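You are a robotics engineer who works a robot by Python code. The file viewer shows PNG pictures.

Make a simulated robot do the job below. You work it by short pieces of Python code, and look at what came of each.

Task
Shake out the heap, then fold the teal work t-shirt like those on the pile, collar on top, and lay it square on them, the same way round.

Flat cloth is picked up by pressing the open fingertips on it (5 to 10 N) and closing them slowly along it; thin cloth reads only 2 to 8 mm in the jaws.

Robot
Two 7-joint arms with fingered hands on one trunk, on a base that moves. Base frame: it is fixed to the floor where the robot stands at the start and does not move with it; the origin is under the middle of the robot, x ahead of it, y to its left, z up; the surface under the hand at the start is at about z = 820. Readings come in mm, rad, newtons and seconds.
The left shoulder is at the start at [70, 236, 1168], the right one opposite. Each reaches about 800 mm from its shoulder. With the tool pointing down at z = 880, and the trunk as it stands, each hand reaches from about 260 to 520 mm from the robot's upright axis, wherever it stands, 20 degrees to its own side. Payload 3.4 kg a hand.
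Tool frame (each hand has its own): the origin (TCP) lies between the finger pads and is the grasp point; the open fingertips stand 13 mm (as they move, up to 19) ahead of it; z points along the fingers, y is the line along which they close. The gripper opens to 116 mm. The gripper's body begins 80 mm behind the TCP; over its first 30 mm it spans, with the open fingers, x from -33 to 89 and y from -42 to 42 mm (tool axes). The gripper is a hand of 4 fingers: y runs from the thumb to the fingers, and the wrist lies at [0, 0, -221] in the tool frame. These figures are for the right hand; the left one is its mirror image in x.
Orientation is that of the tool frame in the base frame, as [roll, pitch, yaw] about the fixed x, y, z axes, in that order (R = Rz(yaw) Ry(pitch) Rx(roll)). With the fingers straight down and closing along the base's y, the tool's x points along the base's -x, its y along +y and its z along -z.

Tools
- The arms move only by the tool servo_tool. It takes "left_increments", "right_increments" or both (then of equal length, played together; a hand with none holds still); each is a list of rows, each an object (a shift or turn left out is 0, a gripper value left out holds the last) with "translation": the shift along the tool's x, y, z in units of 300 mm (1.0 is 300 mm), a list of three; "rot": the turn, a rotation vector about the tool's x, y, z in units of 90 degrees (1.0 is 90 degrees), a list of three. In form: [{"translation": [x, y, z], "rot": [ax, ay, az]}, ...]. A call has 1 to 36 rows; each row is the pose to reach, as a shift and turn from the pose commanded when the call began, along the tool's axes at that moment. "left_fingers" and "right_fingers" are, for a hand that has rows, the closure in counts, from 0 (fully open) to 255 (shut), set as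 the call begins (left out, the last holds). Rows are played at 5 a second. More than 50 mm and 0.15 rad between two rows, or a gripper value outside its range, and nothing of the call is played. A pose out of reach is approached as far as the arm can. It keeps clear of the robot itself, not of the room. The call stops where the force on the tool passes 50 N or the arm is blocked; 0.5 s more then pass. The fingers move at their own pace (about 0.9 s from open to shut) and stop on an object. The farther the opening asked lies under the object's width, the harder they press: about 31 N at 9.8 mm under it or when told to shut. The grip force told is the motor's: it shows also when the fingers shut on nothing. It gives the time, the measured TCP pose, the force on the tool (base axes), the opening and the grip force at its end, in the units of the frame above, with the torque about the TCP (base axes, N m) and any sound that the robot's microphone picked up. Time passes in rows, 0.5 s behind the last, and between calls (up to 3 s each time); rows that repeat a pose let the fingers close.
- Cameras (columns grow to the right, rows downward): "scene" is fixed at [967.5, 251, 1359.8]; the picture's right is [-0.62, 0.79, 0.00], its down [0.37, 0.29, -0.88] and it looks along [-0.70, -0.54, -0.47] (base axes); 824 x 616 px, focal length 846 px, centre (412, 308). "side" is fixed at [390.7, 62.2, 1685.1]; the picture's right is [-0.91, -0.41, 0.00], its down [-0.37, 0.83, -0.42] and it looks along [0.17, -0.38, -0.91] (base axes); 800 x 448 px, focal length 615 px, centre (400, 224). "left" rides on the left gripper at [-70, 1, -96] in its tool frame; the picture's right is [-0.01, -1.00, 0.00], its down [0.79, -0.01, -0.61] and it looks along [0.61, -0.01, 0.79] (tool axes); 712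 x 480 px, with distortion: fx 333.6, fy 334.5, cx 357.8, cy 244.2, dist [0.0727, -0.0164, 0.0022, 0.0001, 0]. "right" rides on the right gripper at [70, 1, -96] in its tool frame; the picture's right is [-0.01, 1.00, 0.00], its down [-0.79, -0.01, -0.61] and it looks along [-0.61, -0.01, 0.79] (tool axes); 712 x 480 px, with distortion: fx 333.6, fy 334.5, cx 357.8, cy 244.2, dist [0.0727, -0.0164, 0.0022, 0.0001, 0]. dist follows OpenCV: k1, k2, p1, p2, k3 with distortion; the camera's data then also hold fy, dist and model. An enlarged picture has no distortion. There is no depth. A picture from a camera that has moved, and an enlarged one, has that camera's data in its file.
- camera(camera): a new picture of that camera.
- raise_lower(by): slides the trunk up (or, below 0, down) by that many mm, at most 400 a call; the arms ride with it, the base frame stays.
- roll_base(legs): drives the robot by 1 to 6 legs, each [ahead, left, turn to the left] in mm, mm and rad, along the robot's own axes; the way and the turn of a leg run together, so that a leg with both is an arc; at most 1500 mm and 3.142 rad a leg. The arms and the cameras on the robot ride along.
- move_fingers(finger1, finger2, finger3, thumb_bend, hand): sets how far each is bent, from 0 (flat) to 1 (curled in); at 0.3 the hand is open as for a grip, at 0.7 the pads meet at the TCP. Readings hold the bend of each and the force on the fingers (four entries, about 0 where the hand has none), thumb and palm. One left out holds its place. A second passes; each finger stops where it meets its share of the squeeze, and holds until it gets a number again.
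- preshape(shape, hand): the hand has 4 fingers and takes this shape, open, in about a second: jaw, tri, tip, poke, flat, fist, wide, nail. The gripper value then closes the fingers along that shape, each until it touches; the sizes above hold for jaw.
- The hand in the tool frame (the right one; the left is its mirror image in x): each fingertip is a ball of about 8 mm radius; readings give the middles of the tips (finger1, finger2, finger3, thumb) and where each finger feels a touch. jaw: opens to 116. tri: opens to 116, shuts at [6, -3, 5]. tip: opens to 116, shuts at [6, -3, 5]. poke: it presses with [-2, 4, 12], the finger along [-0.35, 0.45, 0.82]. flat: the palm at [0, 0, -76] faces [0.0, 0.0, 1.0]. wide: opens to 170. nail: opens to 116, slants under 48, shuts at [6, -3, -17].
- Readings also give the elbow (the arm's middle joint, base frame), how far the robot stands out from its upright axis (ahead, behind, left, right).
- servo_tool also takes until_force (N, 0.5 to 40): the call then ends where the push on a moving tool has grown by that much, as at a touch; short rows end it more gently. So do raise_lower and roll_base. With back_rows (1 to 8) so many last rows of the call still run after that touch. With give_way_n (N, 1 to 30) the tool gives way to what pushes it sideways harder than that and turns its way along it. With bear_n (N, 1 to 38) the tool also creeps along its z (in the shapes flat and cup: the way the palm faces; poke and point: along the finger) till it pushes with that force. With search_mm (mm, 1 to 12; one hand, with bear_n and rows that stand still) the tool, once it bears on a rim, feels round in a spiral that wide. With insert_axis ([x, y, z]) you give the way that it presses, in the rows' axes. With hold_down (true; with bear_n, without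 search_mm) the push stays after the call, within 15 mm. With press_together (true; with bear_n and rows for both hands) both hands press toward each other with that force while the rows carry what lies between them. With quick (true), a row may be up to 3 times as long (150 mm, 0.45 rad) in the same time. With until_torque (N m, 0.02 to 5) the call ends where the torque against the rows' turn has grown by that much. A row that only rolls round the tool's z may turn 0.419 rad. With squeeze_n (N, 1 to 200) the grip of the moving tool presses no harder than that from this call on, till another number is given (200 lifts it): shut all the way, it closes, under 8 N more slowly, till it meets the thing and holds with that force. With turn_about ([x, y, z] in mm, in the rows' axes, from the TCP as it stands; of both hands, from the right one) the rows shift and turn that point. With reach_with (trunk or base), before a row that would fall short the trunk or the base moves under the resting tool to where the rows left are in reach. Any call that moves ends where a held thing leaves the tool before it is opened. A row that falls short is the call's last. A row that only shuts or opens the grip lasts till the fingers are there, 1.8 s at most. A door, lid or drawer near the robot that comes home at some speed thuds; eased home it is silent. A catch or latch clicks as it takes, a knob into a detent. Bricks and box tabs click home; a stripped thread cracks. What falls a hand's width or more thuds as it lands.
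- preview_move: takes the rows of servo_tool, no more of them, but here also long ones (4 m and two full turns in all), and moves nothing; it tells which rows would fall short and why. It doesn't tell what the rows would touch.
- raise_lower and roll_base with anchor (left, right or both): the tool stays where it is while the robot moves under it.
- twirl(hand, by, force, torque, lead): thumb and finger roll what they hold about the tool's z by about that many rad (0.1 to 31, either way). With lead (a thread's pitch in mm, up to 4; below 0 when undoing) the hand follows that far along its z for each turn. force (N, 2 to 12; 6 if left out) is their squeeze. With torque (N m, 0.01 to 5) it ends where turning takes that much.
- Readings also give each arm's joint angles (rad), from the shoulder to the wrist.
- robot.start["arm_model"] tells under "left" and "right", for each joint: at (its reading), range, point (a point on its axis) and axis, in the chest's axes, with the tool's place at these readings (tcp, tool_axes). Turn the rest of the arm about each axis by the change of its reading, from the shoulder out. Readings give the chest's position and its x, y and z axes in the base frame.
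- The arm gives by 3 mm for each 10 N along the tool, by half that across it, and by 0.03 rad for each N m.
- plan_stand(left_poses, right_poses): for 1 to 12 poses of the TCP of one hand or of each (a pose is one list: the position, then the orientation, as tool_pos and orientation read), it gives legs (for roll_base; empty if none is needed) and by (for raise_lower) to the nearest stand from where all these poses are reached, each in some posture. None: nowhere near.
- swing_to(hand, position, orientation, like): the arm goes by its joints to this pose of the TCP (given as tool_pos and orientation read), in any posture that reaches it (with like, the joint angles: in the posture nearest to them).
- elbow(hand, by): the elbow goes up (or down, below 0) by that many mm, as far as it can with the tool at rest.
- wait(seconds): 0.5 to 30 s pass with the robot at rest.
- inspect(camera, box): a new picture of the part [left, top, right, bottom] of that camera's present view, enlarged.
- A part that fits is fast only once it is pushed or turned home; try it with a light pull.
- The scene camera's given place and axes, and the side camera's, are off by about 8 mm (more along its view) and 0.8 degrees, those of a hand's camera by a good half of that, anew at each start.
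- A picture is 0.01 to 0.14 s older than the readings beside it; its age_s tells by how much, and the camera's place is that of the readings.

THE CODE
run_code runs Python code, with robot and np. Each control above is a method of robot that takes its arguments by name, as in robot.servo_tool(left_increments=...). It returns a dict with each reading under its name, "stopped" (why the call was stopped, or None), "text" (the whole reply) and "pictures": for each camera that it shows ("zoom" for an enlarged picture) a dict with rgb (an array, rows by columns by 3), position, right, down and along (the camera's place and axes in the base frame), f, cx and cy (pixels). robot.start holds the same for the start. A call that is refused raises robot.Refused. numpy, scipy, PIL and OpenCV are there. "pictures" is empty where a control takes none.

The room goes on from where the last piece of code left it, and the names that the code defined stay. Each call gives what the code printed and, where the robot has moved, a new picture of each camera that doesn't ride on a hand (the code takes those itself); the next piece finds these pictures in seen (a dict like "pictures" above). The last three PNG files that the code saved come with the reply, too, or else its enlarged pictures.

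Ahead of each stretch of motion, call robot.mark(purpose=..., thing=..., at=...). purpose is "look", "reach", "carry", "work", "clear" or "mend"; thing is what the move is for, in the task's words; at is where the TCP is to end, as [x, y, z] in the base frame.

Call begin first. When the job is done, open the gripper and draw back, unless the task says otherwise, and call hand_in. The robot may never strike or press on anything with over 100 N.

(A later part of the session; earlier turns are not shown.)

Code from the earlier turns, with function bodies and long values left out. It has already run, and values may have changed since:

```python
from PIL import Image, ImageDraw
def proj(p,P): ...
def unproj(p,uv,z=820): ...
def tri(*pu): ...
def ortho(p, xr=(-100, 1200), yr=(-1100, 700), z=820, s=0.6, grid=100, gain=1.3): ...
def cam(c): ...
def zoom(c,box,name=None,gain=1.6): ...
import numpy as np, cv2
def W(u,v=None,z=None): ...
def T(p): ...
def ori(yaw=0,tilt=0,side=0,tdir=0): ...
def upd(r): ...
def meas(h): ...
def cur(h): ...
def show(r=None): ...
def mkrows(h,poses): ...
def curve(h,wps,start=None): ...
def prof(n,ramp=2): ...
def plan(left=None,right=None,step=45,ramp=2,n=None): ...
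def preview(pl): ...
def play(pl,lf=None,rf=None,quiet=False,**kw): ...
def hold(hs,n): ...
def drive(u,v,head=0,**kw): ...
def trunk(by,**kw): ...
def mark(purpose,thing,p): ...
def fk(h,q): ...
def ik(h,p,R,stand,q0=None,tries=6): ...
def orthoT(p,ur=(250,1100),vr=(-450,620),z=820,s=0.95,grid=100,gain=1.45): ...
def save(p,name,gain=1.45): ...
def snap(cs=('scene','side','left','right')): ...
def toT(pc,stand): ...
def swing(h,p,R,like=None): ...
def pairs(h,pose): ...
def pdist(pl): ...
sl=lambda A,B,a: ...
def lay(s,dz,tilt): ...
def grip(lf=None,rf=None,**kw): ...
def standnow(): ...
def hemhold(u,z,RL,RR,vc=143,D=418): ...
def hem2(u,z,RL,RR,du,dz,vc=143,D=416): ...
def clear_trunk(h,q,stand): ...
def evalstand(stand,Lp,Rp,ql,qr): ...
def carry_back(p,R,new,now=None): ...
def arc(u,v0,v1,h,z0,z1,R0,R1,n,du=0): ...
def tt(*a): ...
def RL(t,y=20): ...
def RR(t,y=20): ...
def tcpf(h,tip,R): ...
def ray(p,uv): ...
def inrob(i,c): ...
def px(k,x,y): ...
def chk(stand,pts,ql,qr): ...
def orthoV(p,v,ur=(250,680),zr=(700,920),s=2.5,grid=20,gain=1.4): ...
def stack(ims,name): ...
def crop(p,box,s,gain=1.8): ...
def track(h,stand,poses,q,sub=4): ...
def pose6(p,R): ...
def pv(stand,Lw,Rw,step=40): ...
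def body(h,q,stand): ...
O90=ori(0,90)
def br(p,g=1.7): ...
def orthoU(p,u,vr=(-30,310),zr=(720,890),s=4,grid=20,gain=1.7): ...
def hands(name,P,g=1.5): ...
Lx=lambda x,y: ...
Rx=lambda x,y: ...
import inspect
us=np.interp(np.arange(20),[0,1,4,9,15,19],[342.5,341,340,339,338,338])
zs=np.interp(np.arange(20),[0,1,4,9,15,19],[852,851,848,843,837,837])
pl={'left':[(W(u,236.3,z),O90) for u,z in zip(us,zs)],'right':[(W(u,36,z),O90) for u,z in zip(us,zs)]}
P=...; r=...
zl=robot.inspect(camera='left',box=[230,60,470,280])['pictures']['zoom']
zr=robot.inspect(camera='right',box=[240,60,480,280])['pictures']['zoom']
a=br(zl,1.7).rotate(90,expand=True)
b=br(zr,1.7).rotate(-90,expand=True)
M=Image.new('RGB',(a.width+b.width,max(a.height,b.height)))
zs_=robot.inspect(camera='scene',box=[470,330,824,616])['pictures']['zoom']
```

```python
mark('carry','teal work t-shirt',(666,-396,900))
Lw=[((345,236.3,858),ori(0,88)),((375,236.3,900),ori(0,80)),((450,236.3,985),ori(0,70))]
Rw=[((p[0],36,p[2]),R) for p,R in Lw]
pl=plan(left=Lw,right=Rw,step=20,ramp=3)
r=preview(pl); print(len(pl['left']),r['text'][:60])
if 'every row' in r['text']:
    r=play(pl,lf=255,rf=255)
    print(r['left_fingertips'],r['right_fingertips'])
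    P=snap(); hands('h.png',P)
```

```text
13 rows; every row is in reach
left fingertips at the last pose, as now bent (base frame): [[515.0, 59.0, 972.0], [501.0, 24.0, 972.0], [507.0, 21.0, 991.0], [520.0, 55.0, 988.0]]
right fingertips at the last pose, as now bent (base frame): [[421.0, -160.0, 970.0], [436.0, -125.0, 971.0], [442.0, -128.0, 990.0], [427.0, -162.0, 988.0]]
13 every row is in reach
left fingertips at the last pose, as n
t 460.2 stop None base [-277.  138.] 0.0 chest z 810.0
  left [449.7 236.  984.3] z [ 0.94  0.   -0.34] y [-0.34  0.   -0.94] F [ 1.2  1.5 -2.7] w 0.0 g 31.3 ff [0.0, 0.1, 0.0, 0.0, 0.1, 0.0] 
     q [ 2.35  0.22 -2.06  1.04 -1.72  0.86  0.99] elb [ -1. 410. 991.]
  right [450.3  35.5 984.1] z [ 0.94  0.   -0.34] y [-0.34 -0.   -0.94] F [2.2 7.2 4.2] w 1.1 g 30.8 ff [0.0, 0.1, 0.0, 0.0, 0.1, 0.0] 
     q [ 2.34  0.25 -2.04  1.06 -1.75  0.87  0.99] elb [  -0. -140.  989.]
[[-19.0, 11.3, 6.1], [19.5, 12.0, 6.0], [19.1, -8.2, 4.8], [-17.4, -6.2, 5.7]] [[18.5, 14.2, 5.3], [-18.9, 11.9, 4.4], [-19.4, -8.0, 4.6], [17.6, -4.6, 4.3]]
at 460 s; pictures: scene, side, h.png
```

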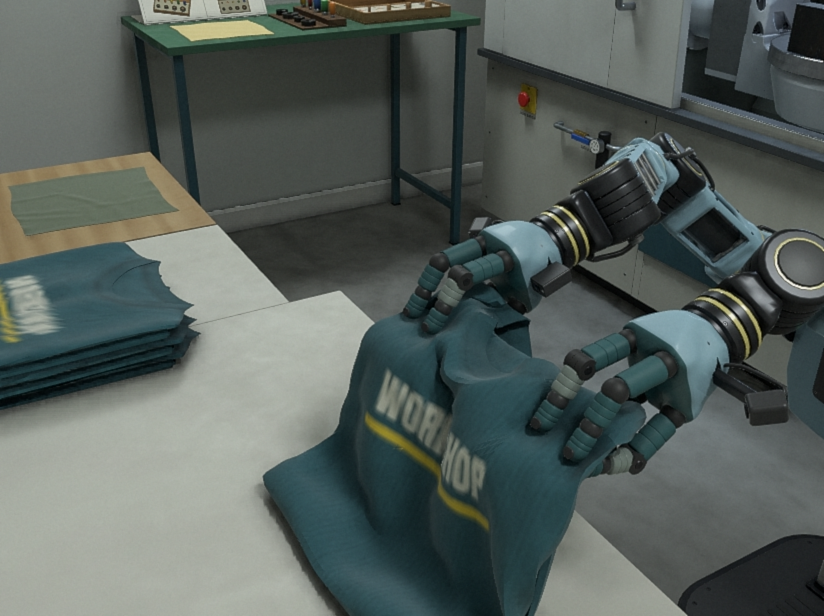

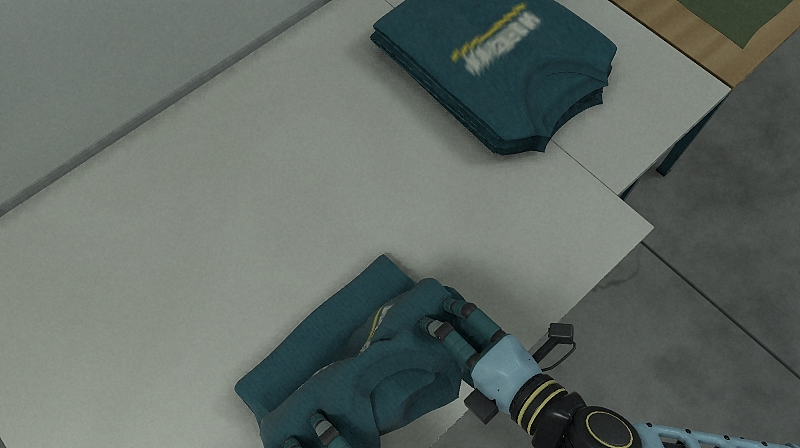

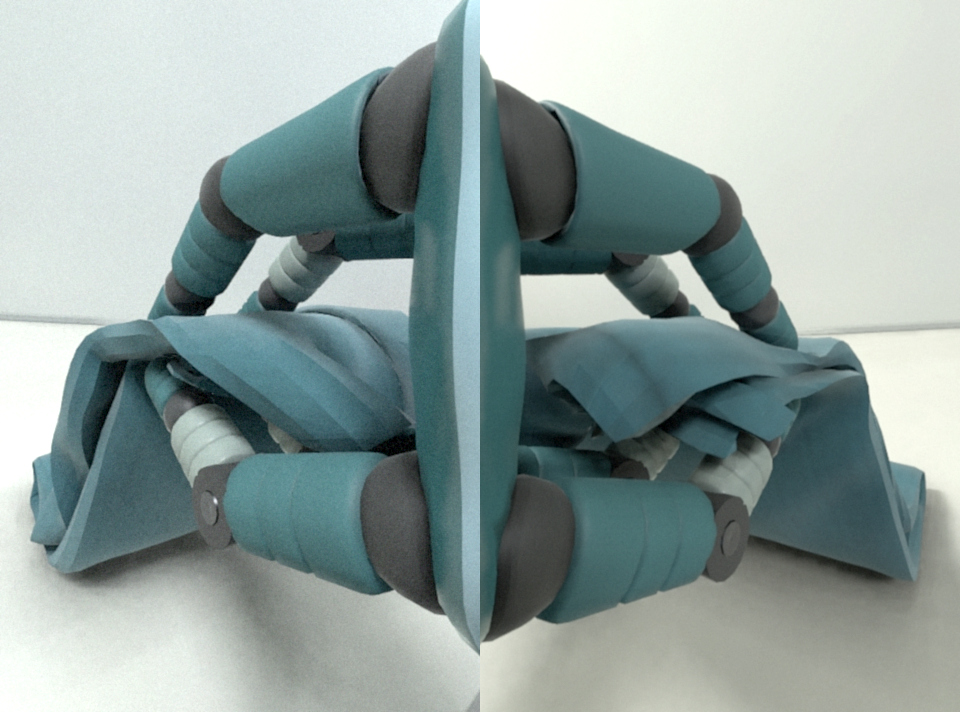

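```python
for uv in [(455,243),(396,204),(490,215),(570,265),(700,345)]:
    print(uv,T(unproj(P['scene'],uv,0)).round())
for st in [(110,-396,0,1080),(120,-396,0,1040),(120,-396,0,1010)]:
    dz=st[3]-810
    Lw=[((837,-298,984+dz),ori(0,70)),((905,-298,1150),ori(0,65)),((790,-298,1010),ori(0,60)),((690,-298,915),ori(0,58)),((660,-298,900),ori(0,58)),((545,-298,925),ori(0,58))]
    Rw=[((p[0],-498,p[2]),R) for p,R in Lw]
    print(st,pv(st,Lw,Rw))
```

```text
(455, 243) [ -876. -2044.     0.]
(396, 204) [ -874. -2544.     0.]
(490, 215) [-1168. -2229.     0.]
(570, 265) [-1149. -1653.     0.]
(700, 345) [-1132.  -976.     0.]
(110, -396, 0, 1080) (18, 'left hand would fall short: row 18 (row 18: joint 4 at its end (1 is at the shoulder); short by 11.0 mm and 0.0 rad; the last pose is in reach with the trunk moved by 50.0 mm; with reach_with the robot looks for a place from which the rows are in reach)\nright hand would fall short: row 18 (row 18: joint 4 at its end (1 is at the shoulder); short by 14.0 mm and 0.0 rad; the last pose is in reach with the trunk moved by 50.0 mm; with reach_with the robot looks for a place from which the rows are in reach)\n')
(120, -396, 0, 1040) (17, 'left hand would fall short: row 16, 17 (row 16: joint 4 at its end (1 is at the shoulder); short by 14.0 mm and 0.0 rad; the last pose is in reach with the trunk moved by -100.0 mm; with reach_with the robot looks for a place from which the rows are in reach)\nright hand would fall short: row 16, 17 (row 16: joint 4 at its end (1 is at the shoulder); short by 18.0 mm and 0.0 rad; the last pose is in reach with the trunk moved by -100.0 mm; with reach_with the robot looks for a place from which the rows are in reach)\n')
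(120, -396, 0, 1010) (17, 'left hand would fall short: row 16, 17 (row 16: joint 4 at its end (1 is at the shoulder); short by 13.0 mm and 0.0 rad; the last pose is in reach with the trunk moved by -100.0 mm; with reach_with the robot looks for a place from which the rows are in reach)\nright hand would fall short: row 16, 17 (row 16: joint 4 at its end (1 is at the shoulder); short by 18.0 mm and 0.0 rad; the last pose is in reach with the trunk moved by -100.0 mm; with reach_with the robot looks for a place from which the rows are in reach)\n')
at 464 s; pictures: scene, side
```

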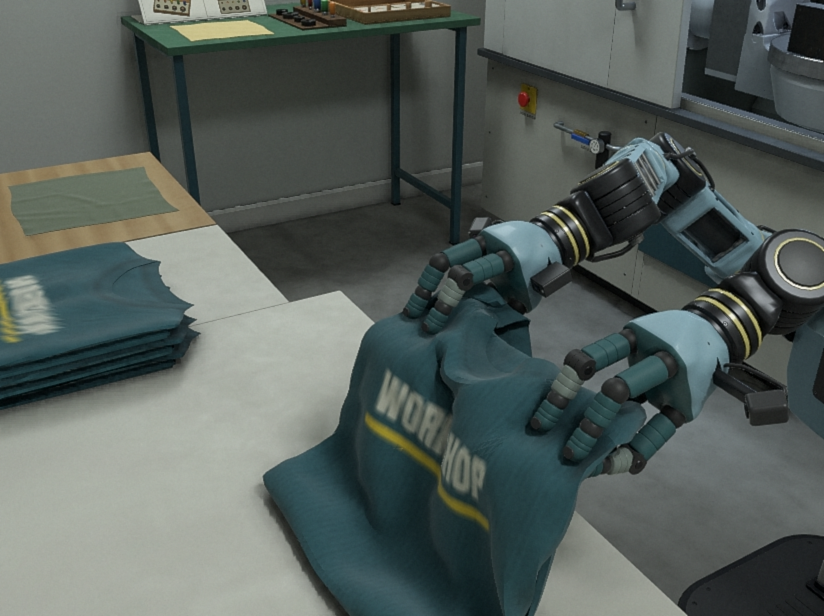

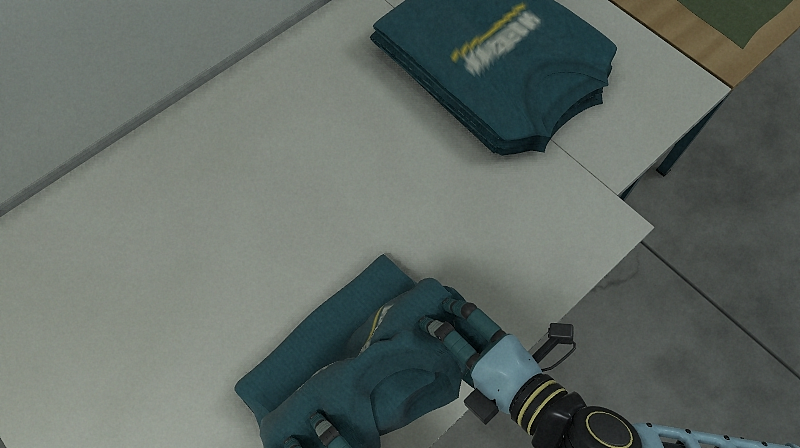

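```python
r=trunk(270)
P=snap(); hands('h.png',P)
```

```text
t 470.7 stop None base [-277.  138.] 0.0 chest z 1080.3
  left [ 451.   236.  1253.3] z [ 0.94  0.   -0.34] y [-0.34  0.   -0.94] F [ 1.7  1.5 -2.4] w 0.0 g 30.8 ff [0.0, 0.1, 0.0, 0.0, 0.0, 0.1] 
     q [ 2.35  0.22 -2.08  1.05 -1.71  0.85  1.  ] elb [  -2.  410. 1263.]
  right [ 450.4   35.5 1253.3] z [ 0.94 -0.   -0.34] y [-0.34  0.   -0.94] F [2.4 7.5 4.6] w 1.1 g 30.8 ff [0.1, 0.0, 0.0, 0.1, 0.0, 0.0] 
     q [ 2.35  0.25 -2.05  1.08 -1.74  0.86  1.  ] elb [  -2. -140. 1261.]
at 471 s; pictures: scene, side, h.png
```

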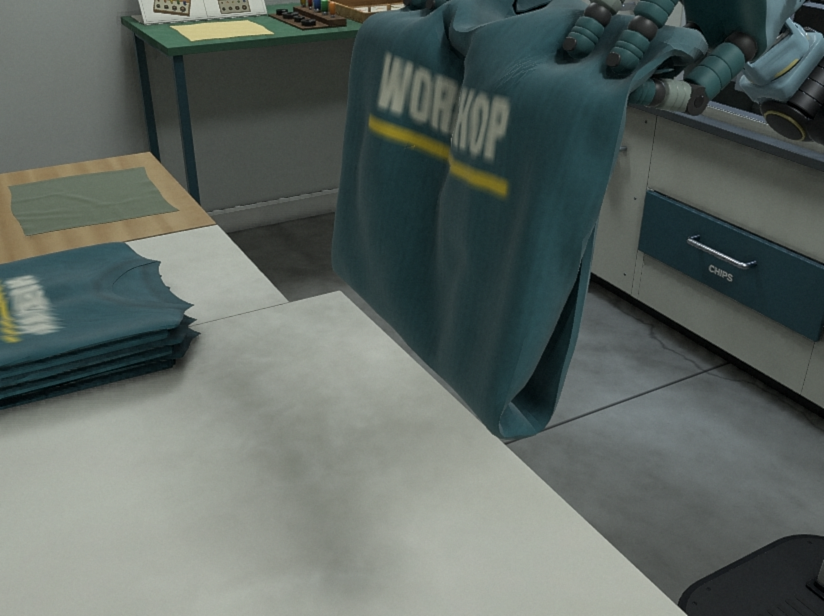

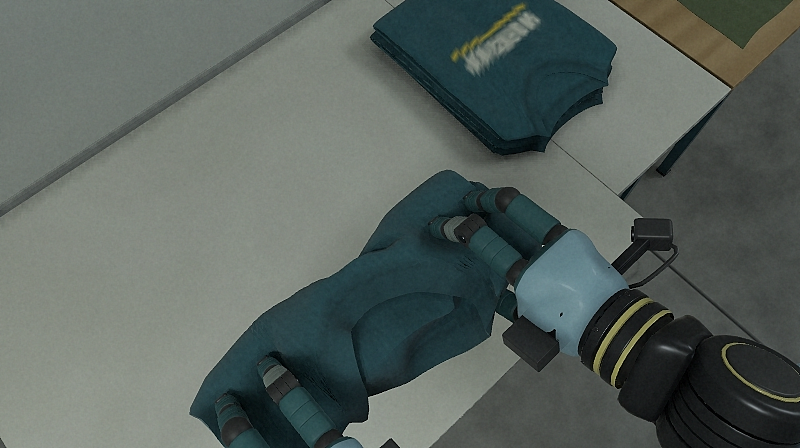

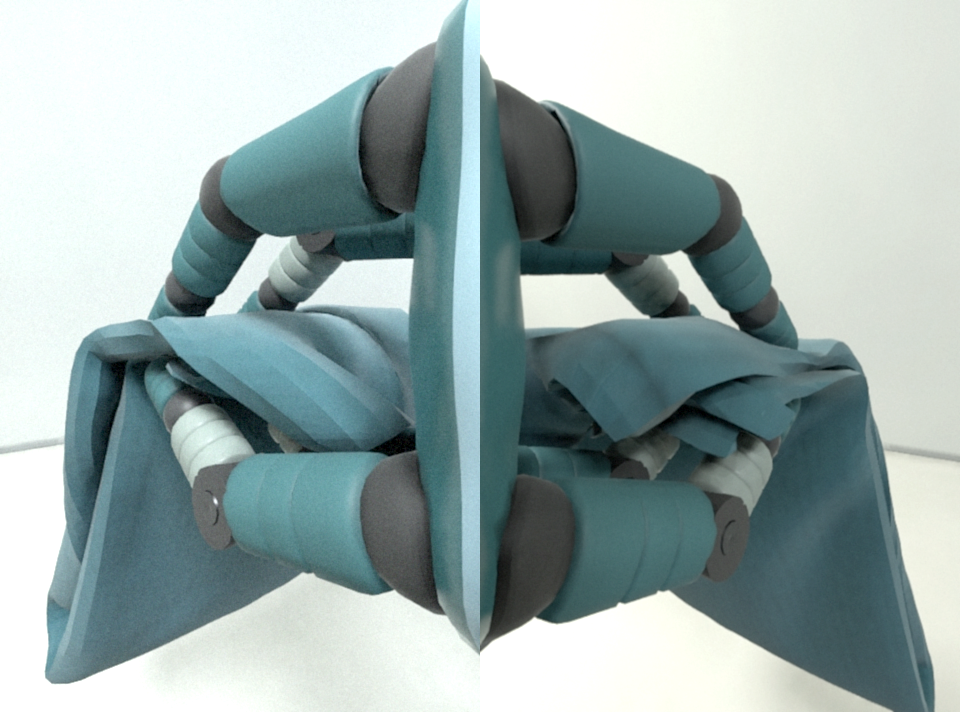

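```python
P=snap()
show()
hands('h.png',P)
br(P['scene'],1.4).save('s.png')
# rotated-image coords -> raw
def Lraw(x,y): return (711-y,x)
def Rraw(x,y): return (y,479-(x-480))
for nm,obs in [('left bottom',[(P['left'],Lraw(60,682)),(P['scene'],(522,437))]),('right bottom',[(P['right'],Rraw(925,711)),(P['scene'],(340,280))])]:
    p,e=tri(*obs); print(nm,T(p).round(),e)
```

```text
t 470.7 stop None base [-277.  138.] 0.0 chest z 1080.3
  left [ 451.   236.  1253.3] z [ 0.94  0.   -0.34] y [-0.34  0.   -0.94] F [ 1.7  1.5 -2.4] w 0.0 g 30.8 ff [0.0, 0.1, 0.0, 0.0, 0.0, 0.1] 
     q [ 2.35  0.22 -2.08  1.05 -1.71  0.85  1.  ] elb [  -2.  410. 1263.]
  right [ 450.4   35.5 1253.3] z [ 0.94 -0.   -0.34] y [-0.34  0.   -0.94] F [2.4 7.5 4.6] w 1.1 g 30.8 ff [0.1, 0.0, 0.0, 0.1, 0.0, 0.0] 
     q [ 2.35  0.25 -2.05  1.08 -1.74  0.86  1.  ] elb [  -2. -140. 1261.]
left bottom [ 513.  260. 1029.] [5.6, 5.6]
right bottom [ 515.   -9. 1027.] [7.7, 7.7]
at 474 s; pictures: h.png, s.png
```

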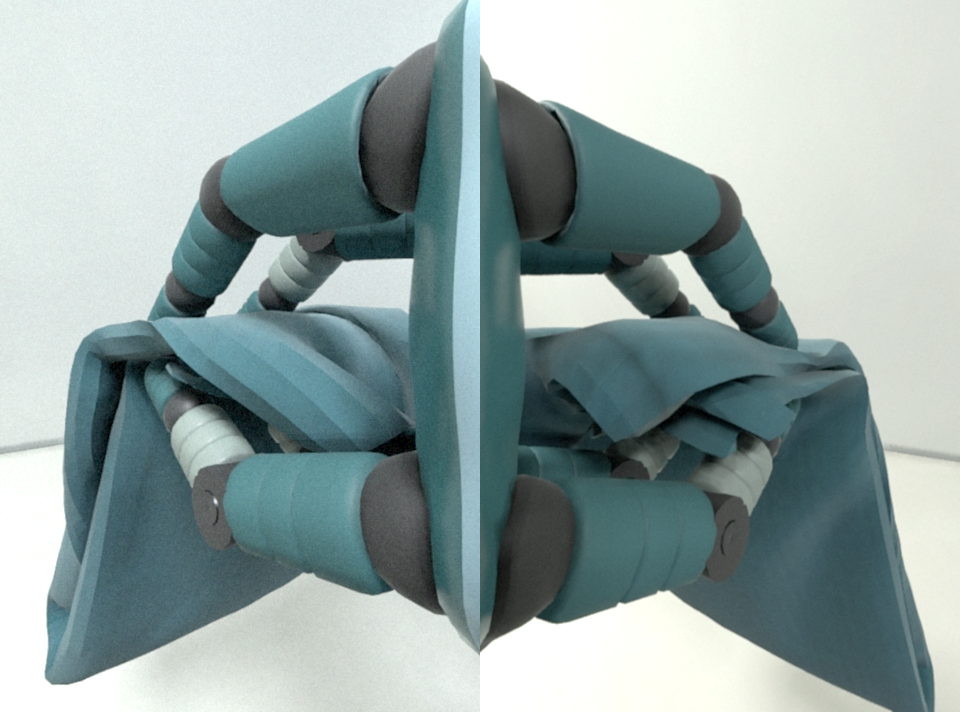

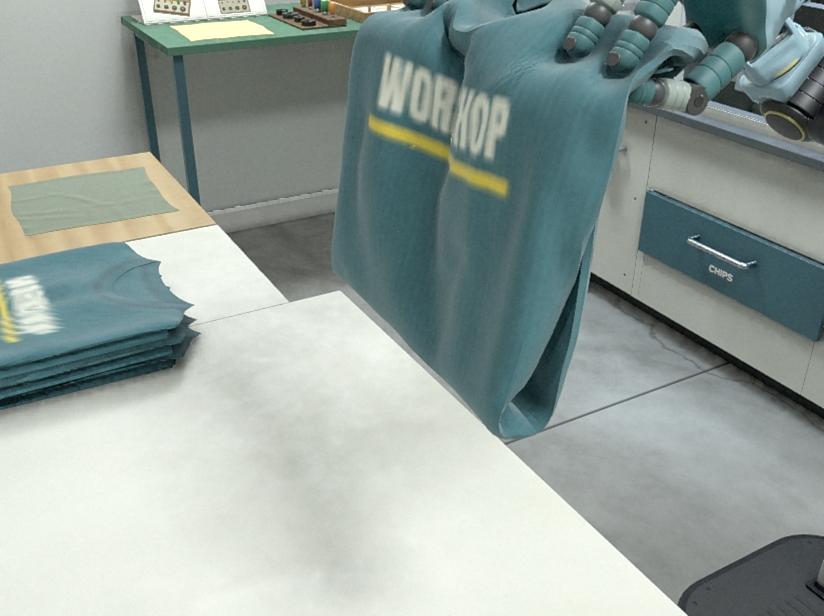

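```python
st=(85,-396,0,1080)
Lw=[((813,-298,1253),ori(0,70)),((875,-298,1120),ori(0,68)),((790,-298,1010),ori(0,62)),((690,-298,915),ori(0,58)),((660,-298,900),ori(0,58)),((545,-298,925),ori(0,58))]
Rw=[((p[0],-498,p[2]),R) for p,R in Lw]
n,tx=pv(st,Lw,Rw); print(n,tx)
if 'every row' in tx:
    r=drive(85,-396,0)
    P=snap(); hands('h.png',P)
```

```text
17 every row is in reach

t 481.4 stop None base [  92. -386.] 0.4 chest z 1080.3
  left [ 813.4 -281.4 1254.9] z [ 0.94  0.01 -0.34] y [-0.34 -0.   -0.94] F [ 1.7  1.7 -2.3] w 0.0 g 30.9 ff [0.1, 0.1, 0.0, 0.1, 0.0, 0.0] 
     q [ 2.35  0.22 -2.08  1.05 -1.71  0.86  1.  ] elb [ 360. -112. 1263.]
  right [ 814.6 -481.6 1255.1] z [ 0.94  0.01 -0.34] y [-0.34 -0.   -0.94] F [2.5 7.9 5. ] w 1.1 g 31.1 ff [0.1, 0.1, 0.0, 0.0, 0.0, 0.0] 
     q [ 2.35  0.25 -2.05  1.08 -1.74  0.86  1.  ] elb [ 366. -662. 1261.]
at 482 s; pictures: scene, side, h.png
```

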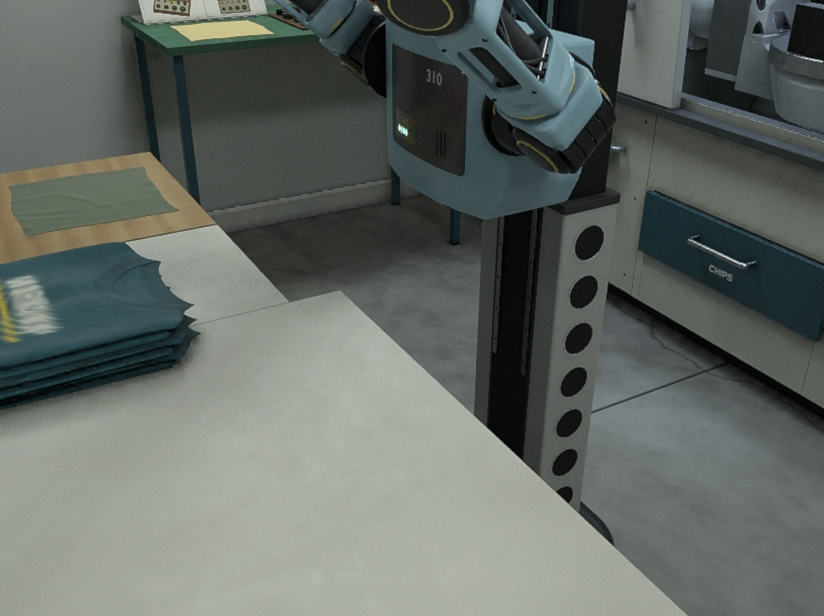

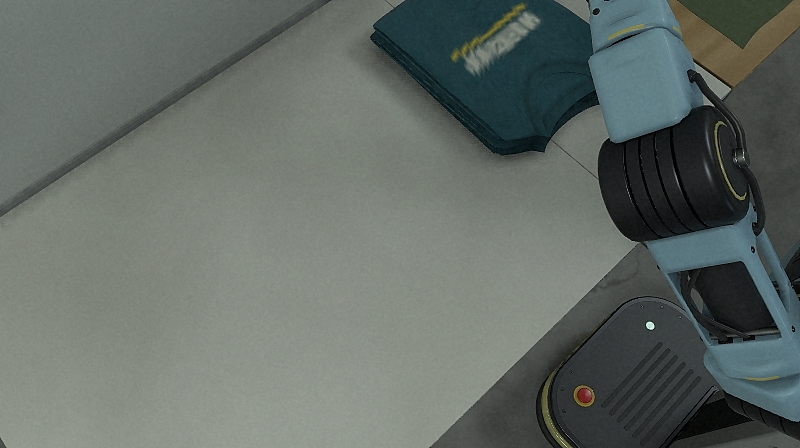

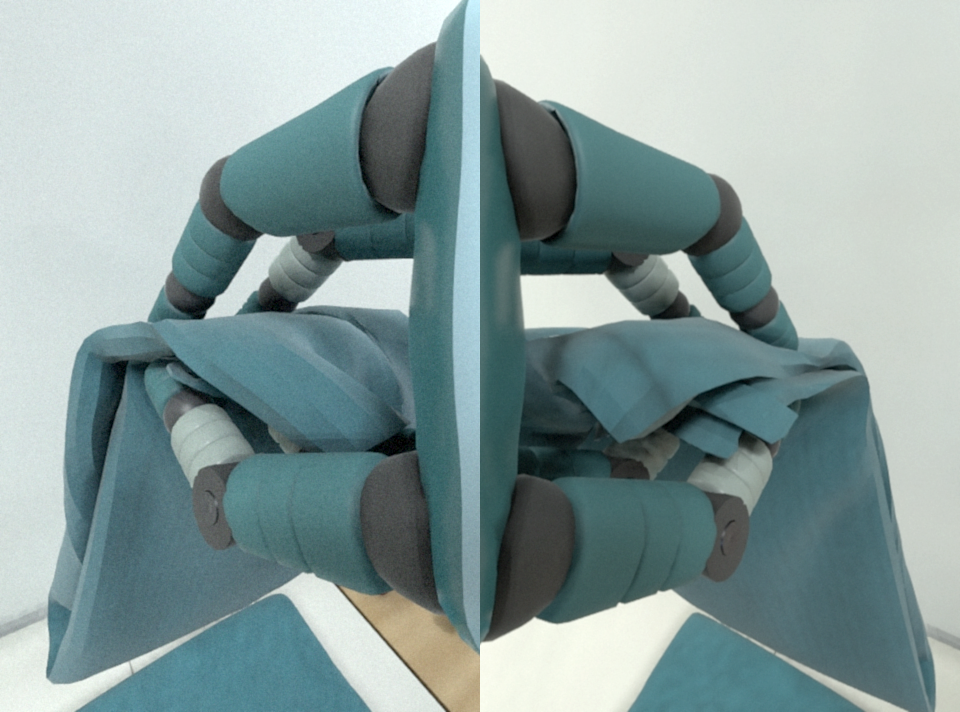

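```python
P=snap(); PA=P
for z in (870,875,880):
    print(z,'far right',T(unproj(P['left'],Lraw(280,594),z)).round(),'far left',T(unproj(P['right'],Rraw(695,613),z)).round(), 'side far left',T(unproj(P['side'],(373,28),z)).round())
a=orthoT(P['left'],(740,1000),(-600,-200),z=875,s=1.6,grid=50)
b=orthoT(P['right'],(740,1000),(-600,-200),z=875,s=1.6,grid=50)
c=orthoT(P['side'],(520,1000),(-600,-200),z=875,s=1.6,grid=50)
stack([a,b,c],'o.png')
```

```text
870 far right [ 934. -530.  870.] far left [ 930. -262.  870.] side far left [ 912. -259.  870.]
875 far right [ 931. -527.  875.] far left [ 927. -266.  875.] side far left [ 909. -256.  875.]
880 far right [ 929. -523.  880.] far left [ 925. -269.  880.] side far left [ 905. -253.  880.]
at 485 s; pictures: o.png
```

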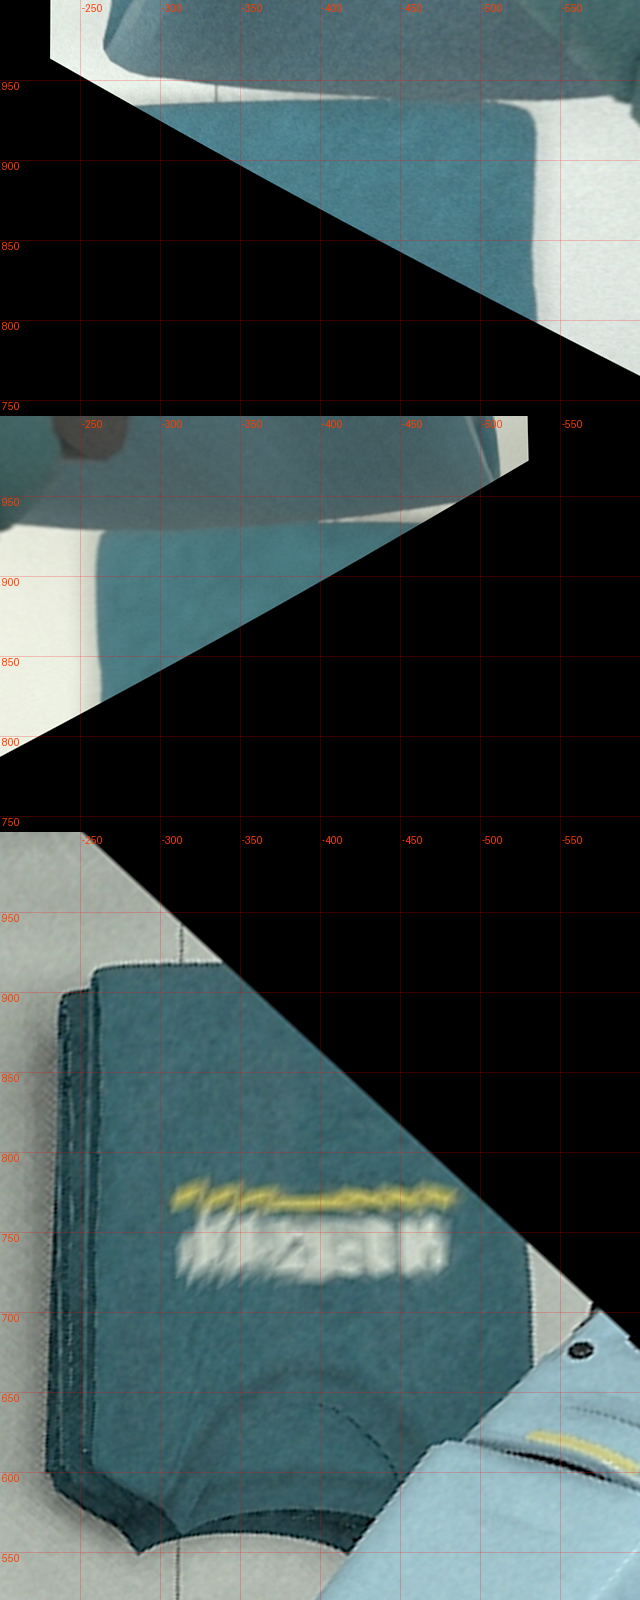

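```python
vL,vR=-298.5,-499.0
Lw=[((850,-293,1200),ori(0,69)),((869,vL,1122),ori(0,68))]
Rw=[((850,-493.4,1200),ori(0,69)),((869,vR,1122),ori(0,68))]
pl=plan(left=Lw,right=Rw,step=20,ramp=3)
r=preview(pl); print(len(pl['left']),r['text'][:40])
if 'every row' in r['text']:
    r=play(pl)
    P=snap(); hands('h.png',P)
    a=orthoT(P['left'],(780,1000),(-600,-200),z=877,s=1.8,grid=50)
    b=orthoT(P['right'],(780,1000),(-600,-200),z=877,s=1.8,grid=50)
    c=orthoT(P['side'],(780,1000),(-600,-200),z=877,s=1.8,grid=50)
    stack([a,b,c],'o.png')
```

```text
11 rows; every row is in reach
left fingertips at the last pose, as now bent (base frame): [[692.0, -598.0, 1108.0], [677.0, -633.0, 1108.0], [683.0, -635.0, 1127.0], [697.0, -601.0, 1125.0]]
right fingertips at the last pose, as now bent (base frame): [[597.0, -817.0, 1107.0], [613.0, -782.0, 1108.0], [620.0, -785.0, 1127.0], [603.0, -818.0, 1125.0]]
11 every row is in reach
left fingertips at
t 491.5 stop None base [  92. -386.] 0.4 chest z 1080.3
  left [ 869.3 -299.2 1121.6] z [ 0.93  0.   -0.37] y [-0.37 -0.   -0.93] F [ 1.7  1.9 -2.2] w 0.0 g 31.2 ff [0.0, 0.0, 0.0, 0.0, 0.0, 0.0] 
     q [ 2.1   0.12 -2.16  0.96 -1.9   0.7   1.19] elb [ 402. -136. 1206.]
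  right [ 869.9 -499.4 1121.2] z [ 0.93  0.   -0.37] y [-0.37  0.   -0.93] F [2.8 7.6 4.7] w 1.1 g 30.9 ff [0.0, 0.1, 0.0, 0.0, 0.1, 0.1] 
     q [ 2.12  0.25 -2.15  1.06 -1.96  0.69  1.2 ] elb [ 402. -663. 1208.]
at 492 s; pictures: scene, side, h.png, o.png
```

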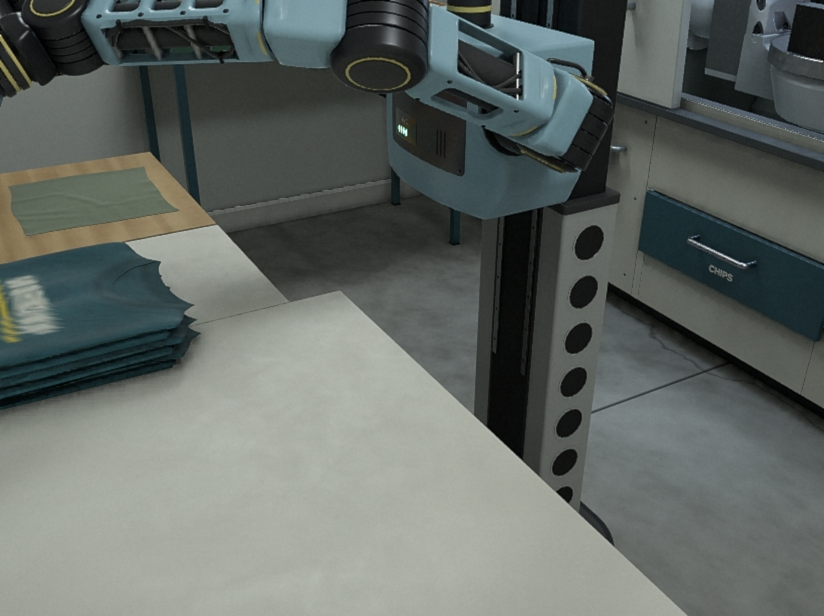

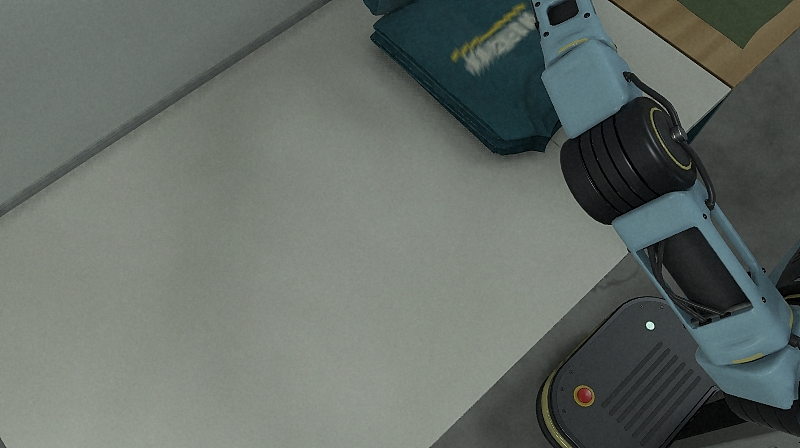

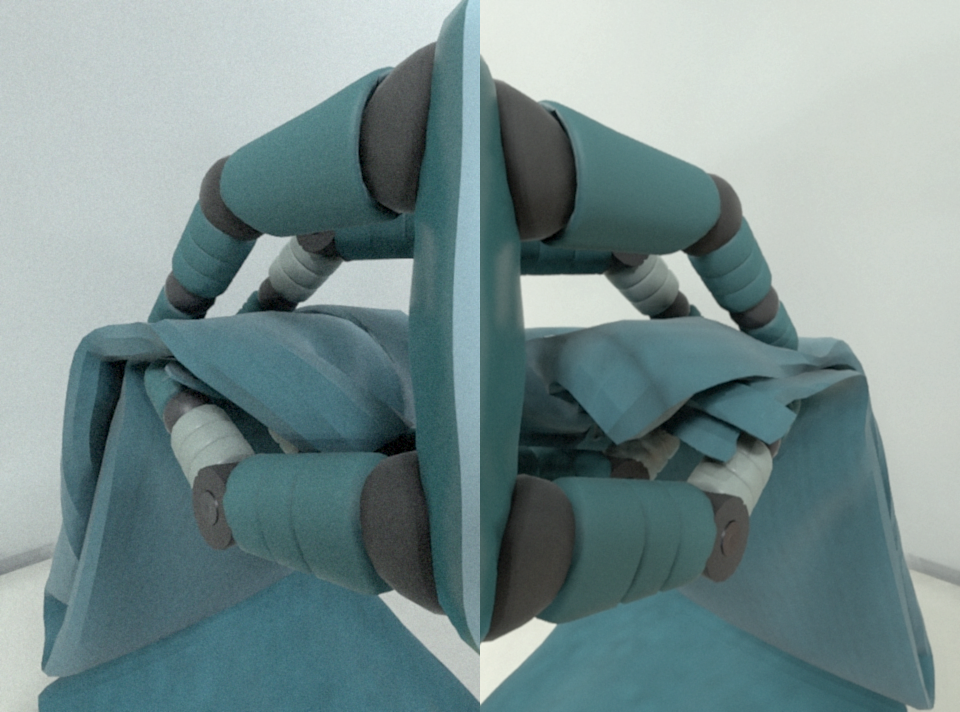

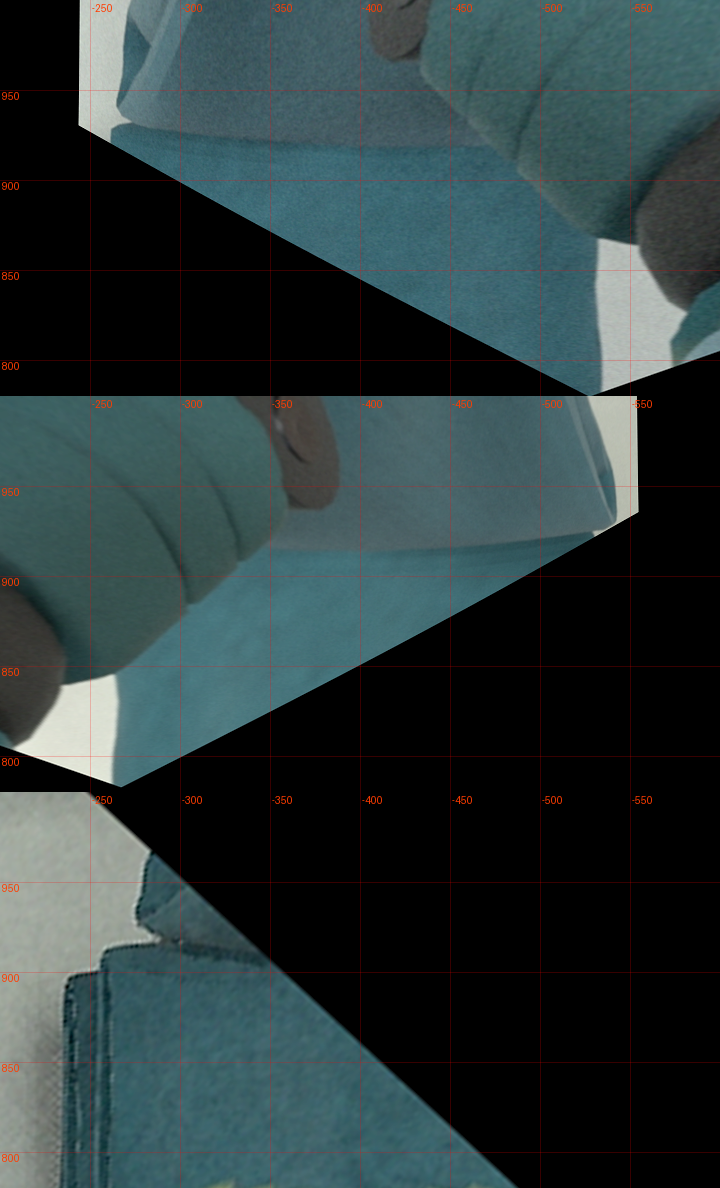

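```python
vL,vR=-292.5,-493.0
pts=[(869,1100,68),(828,1055,66),(775,1005,63),(715,945,60)]
Lw=[((u,vL,z),ori(0,t)) for u,z,t in pts]
Rw=[((u,vR,z),ori(0,t)) for u,z,t in pts]
pl=plan(left=Lw,right=Rw,step=16,ramp=2)
r=preview(pl); print(len(pl['left']),r['text'][:40])
if 'every row' in r['text']:
    r=play(pl)
    P=snap(); hands('h.png',P)
    zoom('side',[340,0,640,170],'z.png',1.7)
    c=orthoT(P['side'],(540,1000),(-600,-200),z=885,s=1.8,grid=50); c.save('o.png')
```

```text
18 rows; every row is in reach
left fingertips at the last pose, as now bent (base frame): [[551.0, -531.0, 931.0], [536.0, -566.0, 931.0], [544.0, -570.0, 949.0], [558.0, -535.0, 946.0]]
right fingertips at the last pose, as now bent (base frame): [[456.0, -750.0, 930.0], [472.0, -716.0, 931.0], [481.0, -719.0, 949.0], [465.0, -753.0, 947.0]]
18 every row is in reach
left fingertips at
t 499.9 stop None base [  92. -386.] 0.4 chest z 1080.2
  left [ 715.5 -293.1  944.6] z [ 0.87  0.   -0.5 ] y [-0.5   0.   -0.87] F [ 1.6  1.6 -1.3] w 0.0 g 30.7 ff [0.0, 0.1, 0.0, 0.1, 0.0, 0.0] 
     q [ 2.12  0.4  -2.26  1.86 -2.42  0.99  1.89] elb [ 389.  -59. 1199.]
  right [ 715.2 -493.1  944.7] z [ 0.87  0.   -0.5 ] y [-0.5   0.   -0.87] F [3.2 5.9 5.1] w 1.3 g 31.2 ff [0.0, 0.0, 0.1, 0.0, 0.0, 0.0] 
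     q [ 2.09  0.52 -2.23  1.91 -2.46  1.    1.84] elb [ 387. -735. 1189.]
at 501 s; pictures: scene, side, h.png, z.png, o.png
```

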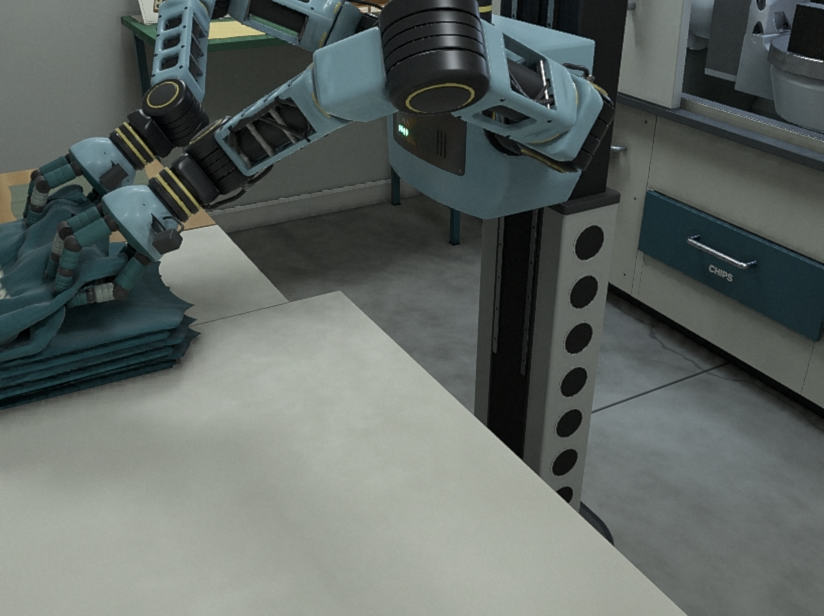

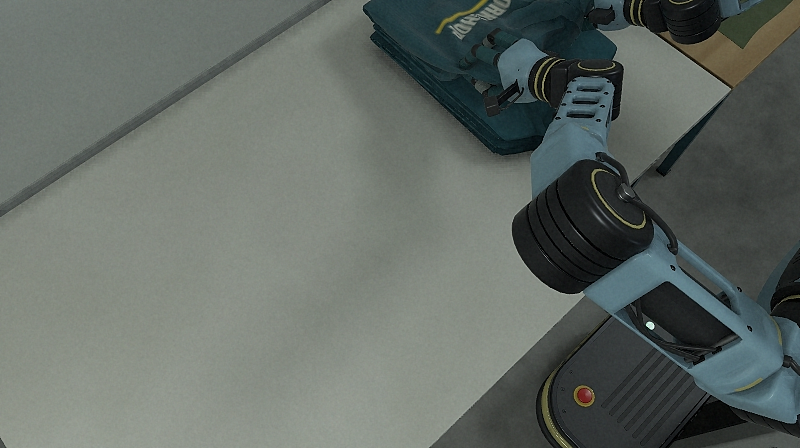

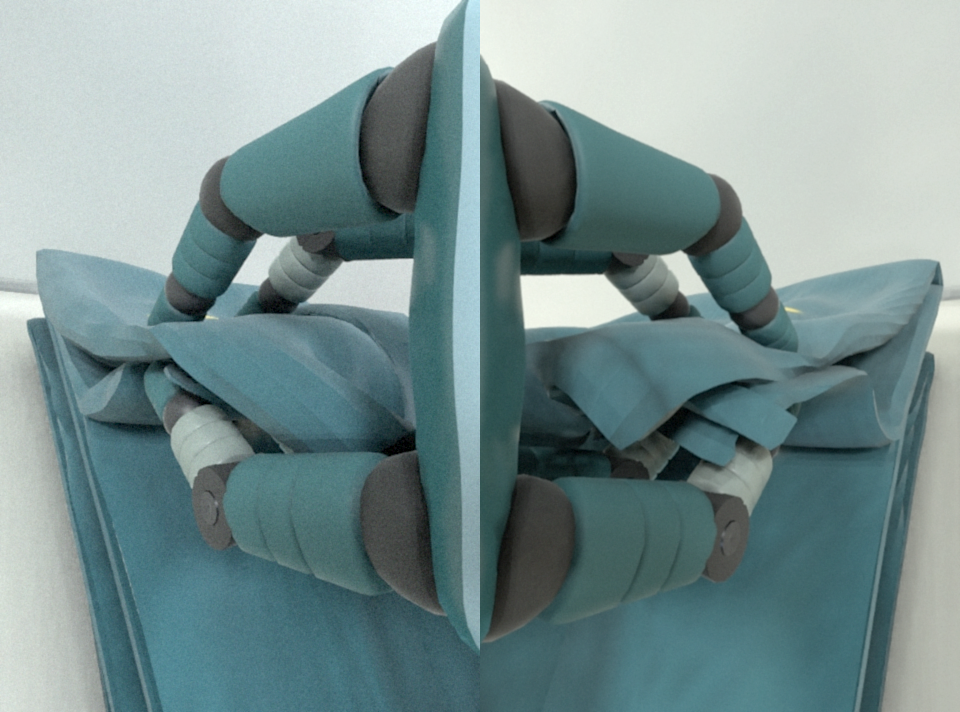

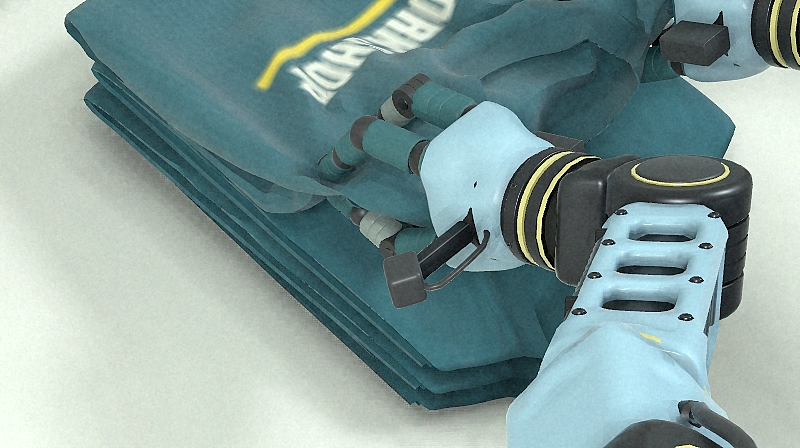

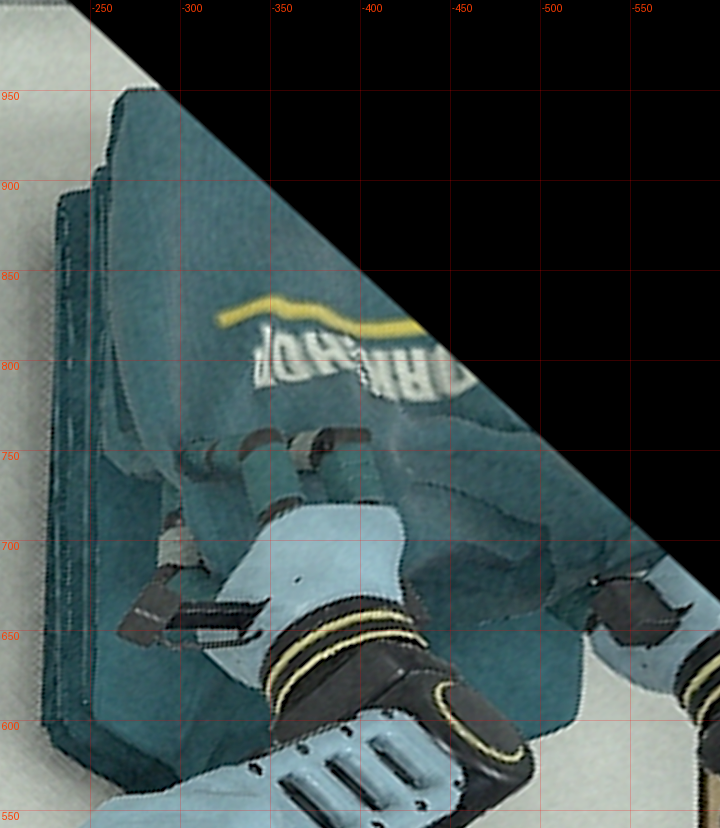

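```python
p,e=tri((P['left'],Lraw(38,251)),(P['side'],(364,4))); print('packet far-left top',T(p).round(),e)
p,e=tri((P['left'],Lraw(28,320)),(P['side'],(374,25))); print('pile far-left',T(p).round(),e)
p,e=tri((P['left'],Lraw(28,320)),(PA['right'],Rraw(695,613))); print('pile far-left',T(p).round(),e)
a=orthoV(P['left'],-262,(600,1000),(800,1000)); b=orthoV(P['right'],-531,(600,1000),(800,1000)); c=orthoV(P['side'],-262,(600,1000),(800,1000))
stack([a,b,c],'o.png')
```

```text
packet far-left top [ 932. -258.  910.] [1.7, 1.7]
pile far-left [ 914. -257.  865.] [9.1, 9.1]
pile far-left [ 938. -251.  850.] [2.7, 2.7]
at 501 s; pictures: o.png
```

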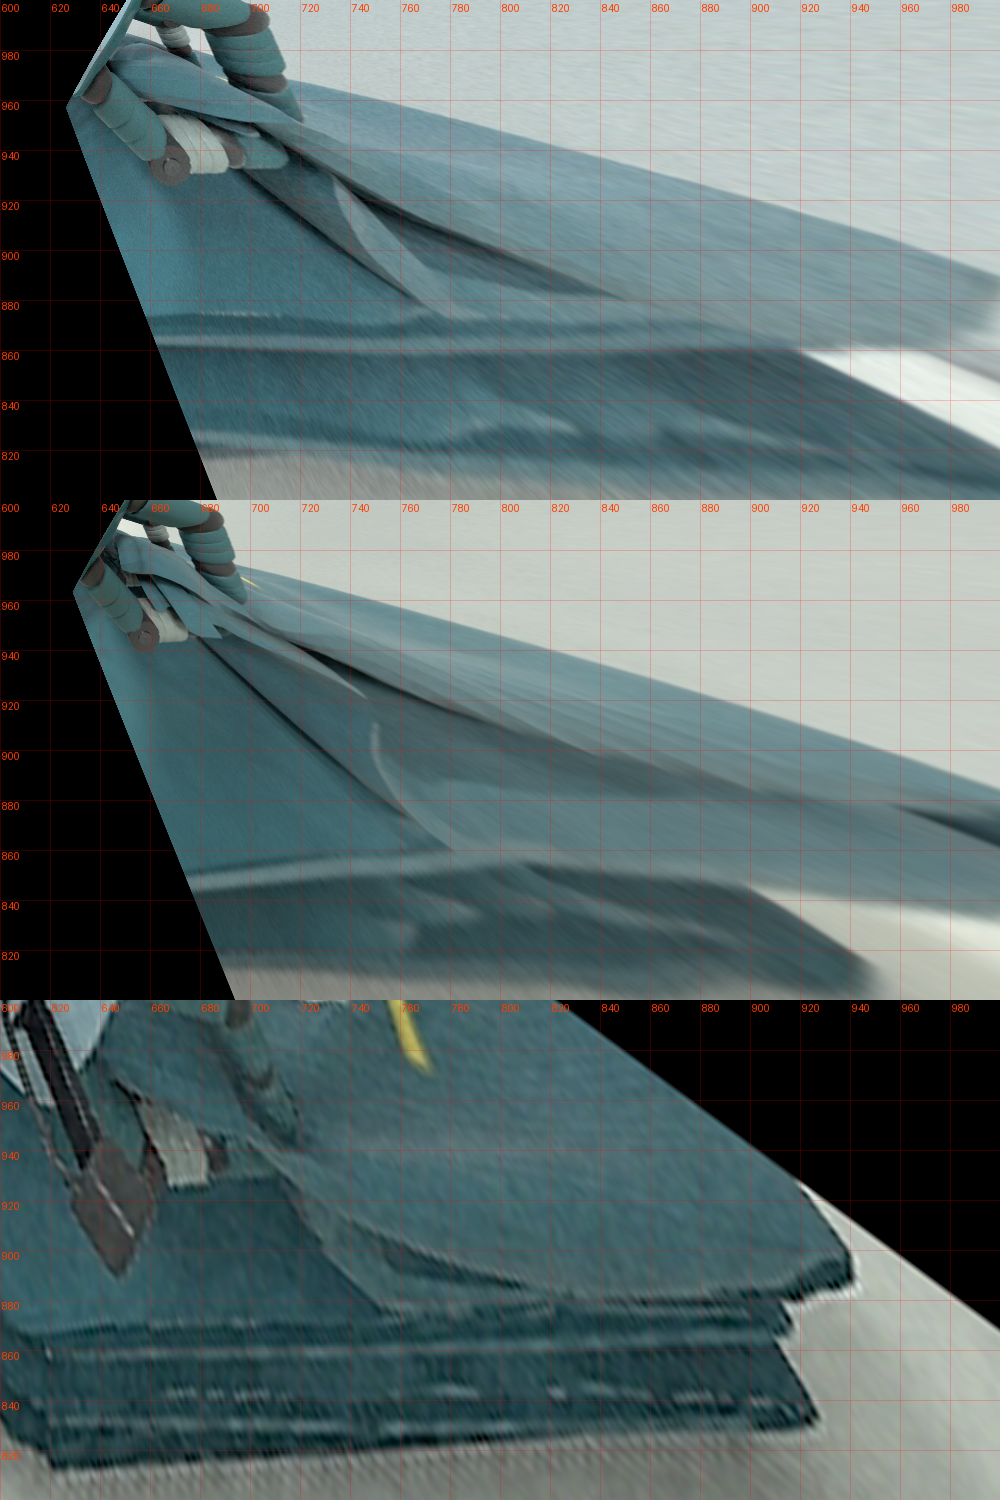

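```python
vL,vR=-294,-494.5
pts=[(692,922,58),(670,906,57)]
Lw=[((u,vL,z),ori(0,t)) for u,z,t in pts]
Rw=[((u,vR,z),ori(0,t)) for u,z,t in pts]
pl=plan(left=Lw,right=Rw,step=10,ramp=2)
r=preview(pl); print(len(pl['left']),r['text'][:40])
if 'every row' in r['text']:
    r=play(pl)
    P=snap(); hands('h.png',P)
    z=robot.inspect(camera='side',box=[340,0,640,170])['pictures']['zoom']
    z2=robot.inspect(camera='scene',box=[0,180,300,420])['pictures']['zoom']
    stack([br(z,1.7),br(z2,1.7)],'z.png')
    c=orthoV(z,-262,(540,1000),(800,1000)); c.save('o.png')
```

```text
8 rows; every row is in reach
left fingertips at the last pose, as now bent (base frame): [[508.0, -515.0, 892.0], [493.0, -550.0, 892.0], [503.0, -554.0, 909.0], [516.0, -519.0, 907.0]]
right fingertips at the last pose, as now bent (base frame): [[414.0, -734.0, 891.0], [430.0, -699.0, 892.0], [439.0, -703.0, 910.0], [423.0, -736.0, 907.0]]
8 every row is in reach
left fingertips at
t 503.7 stop None base [  92. -386.] 0.4 chest z 1080.5
  left [ 670.9 -294.9  905. ] z [ 0.84  0.   -0.55] y [-0.55 -0.   -0.84] F [ 2.6  1.6 -1.6] w 0.0 g 31.2 ff [0.1, 0.1, 0.0, 0.1, 0.0, 0.0] 
     q [ 2.08  0.42 -2.28  2.   -2.47  1.07  2.  ] elb [ 391.  -54. 1191.]
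  right [ 670.4 -494.4  906.1] z [ 0.84  0.   -0.54] y [-0.54  0.   -0.84] F [3.  6.5 5. ] w 1.3 g 30.9 ff [0.0, 0.0, 0.1, 0.0, 0.1, 0.0] 
     q [ 2.06  0.55 -2.26  2.06 -2.52  1.09  1.94] elb [ 388. -741. 1180.]
at 505 s; pictures: scene, side, h.png, z.png, o.png
```

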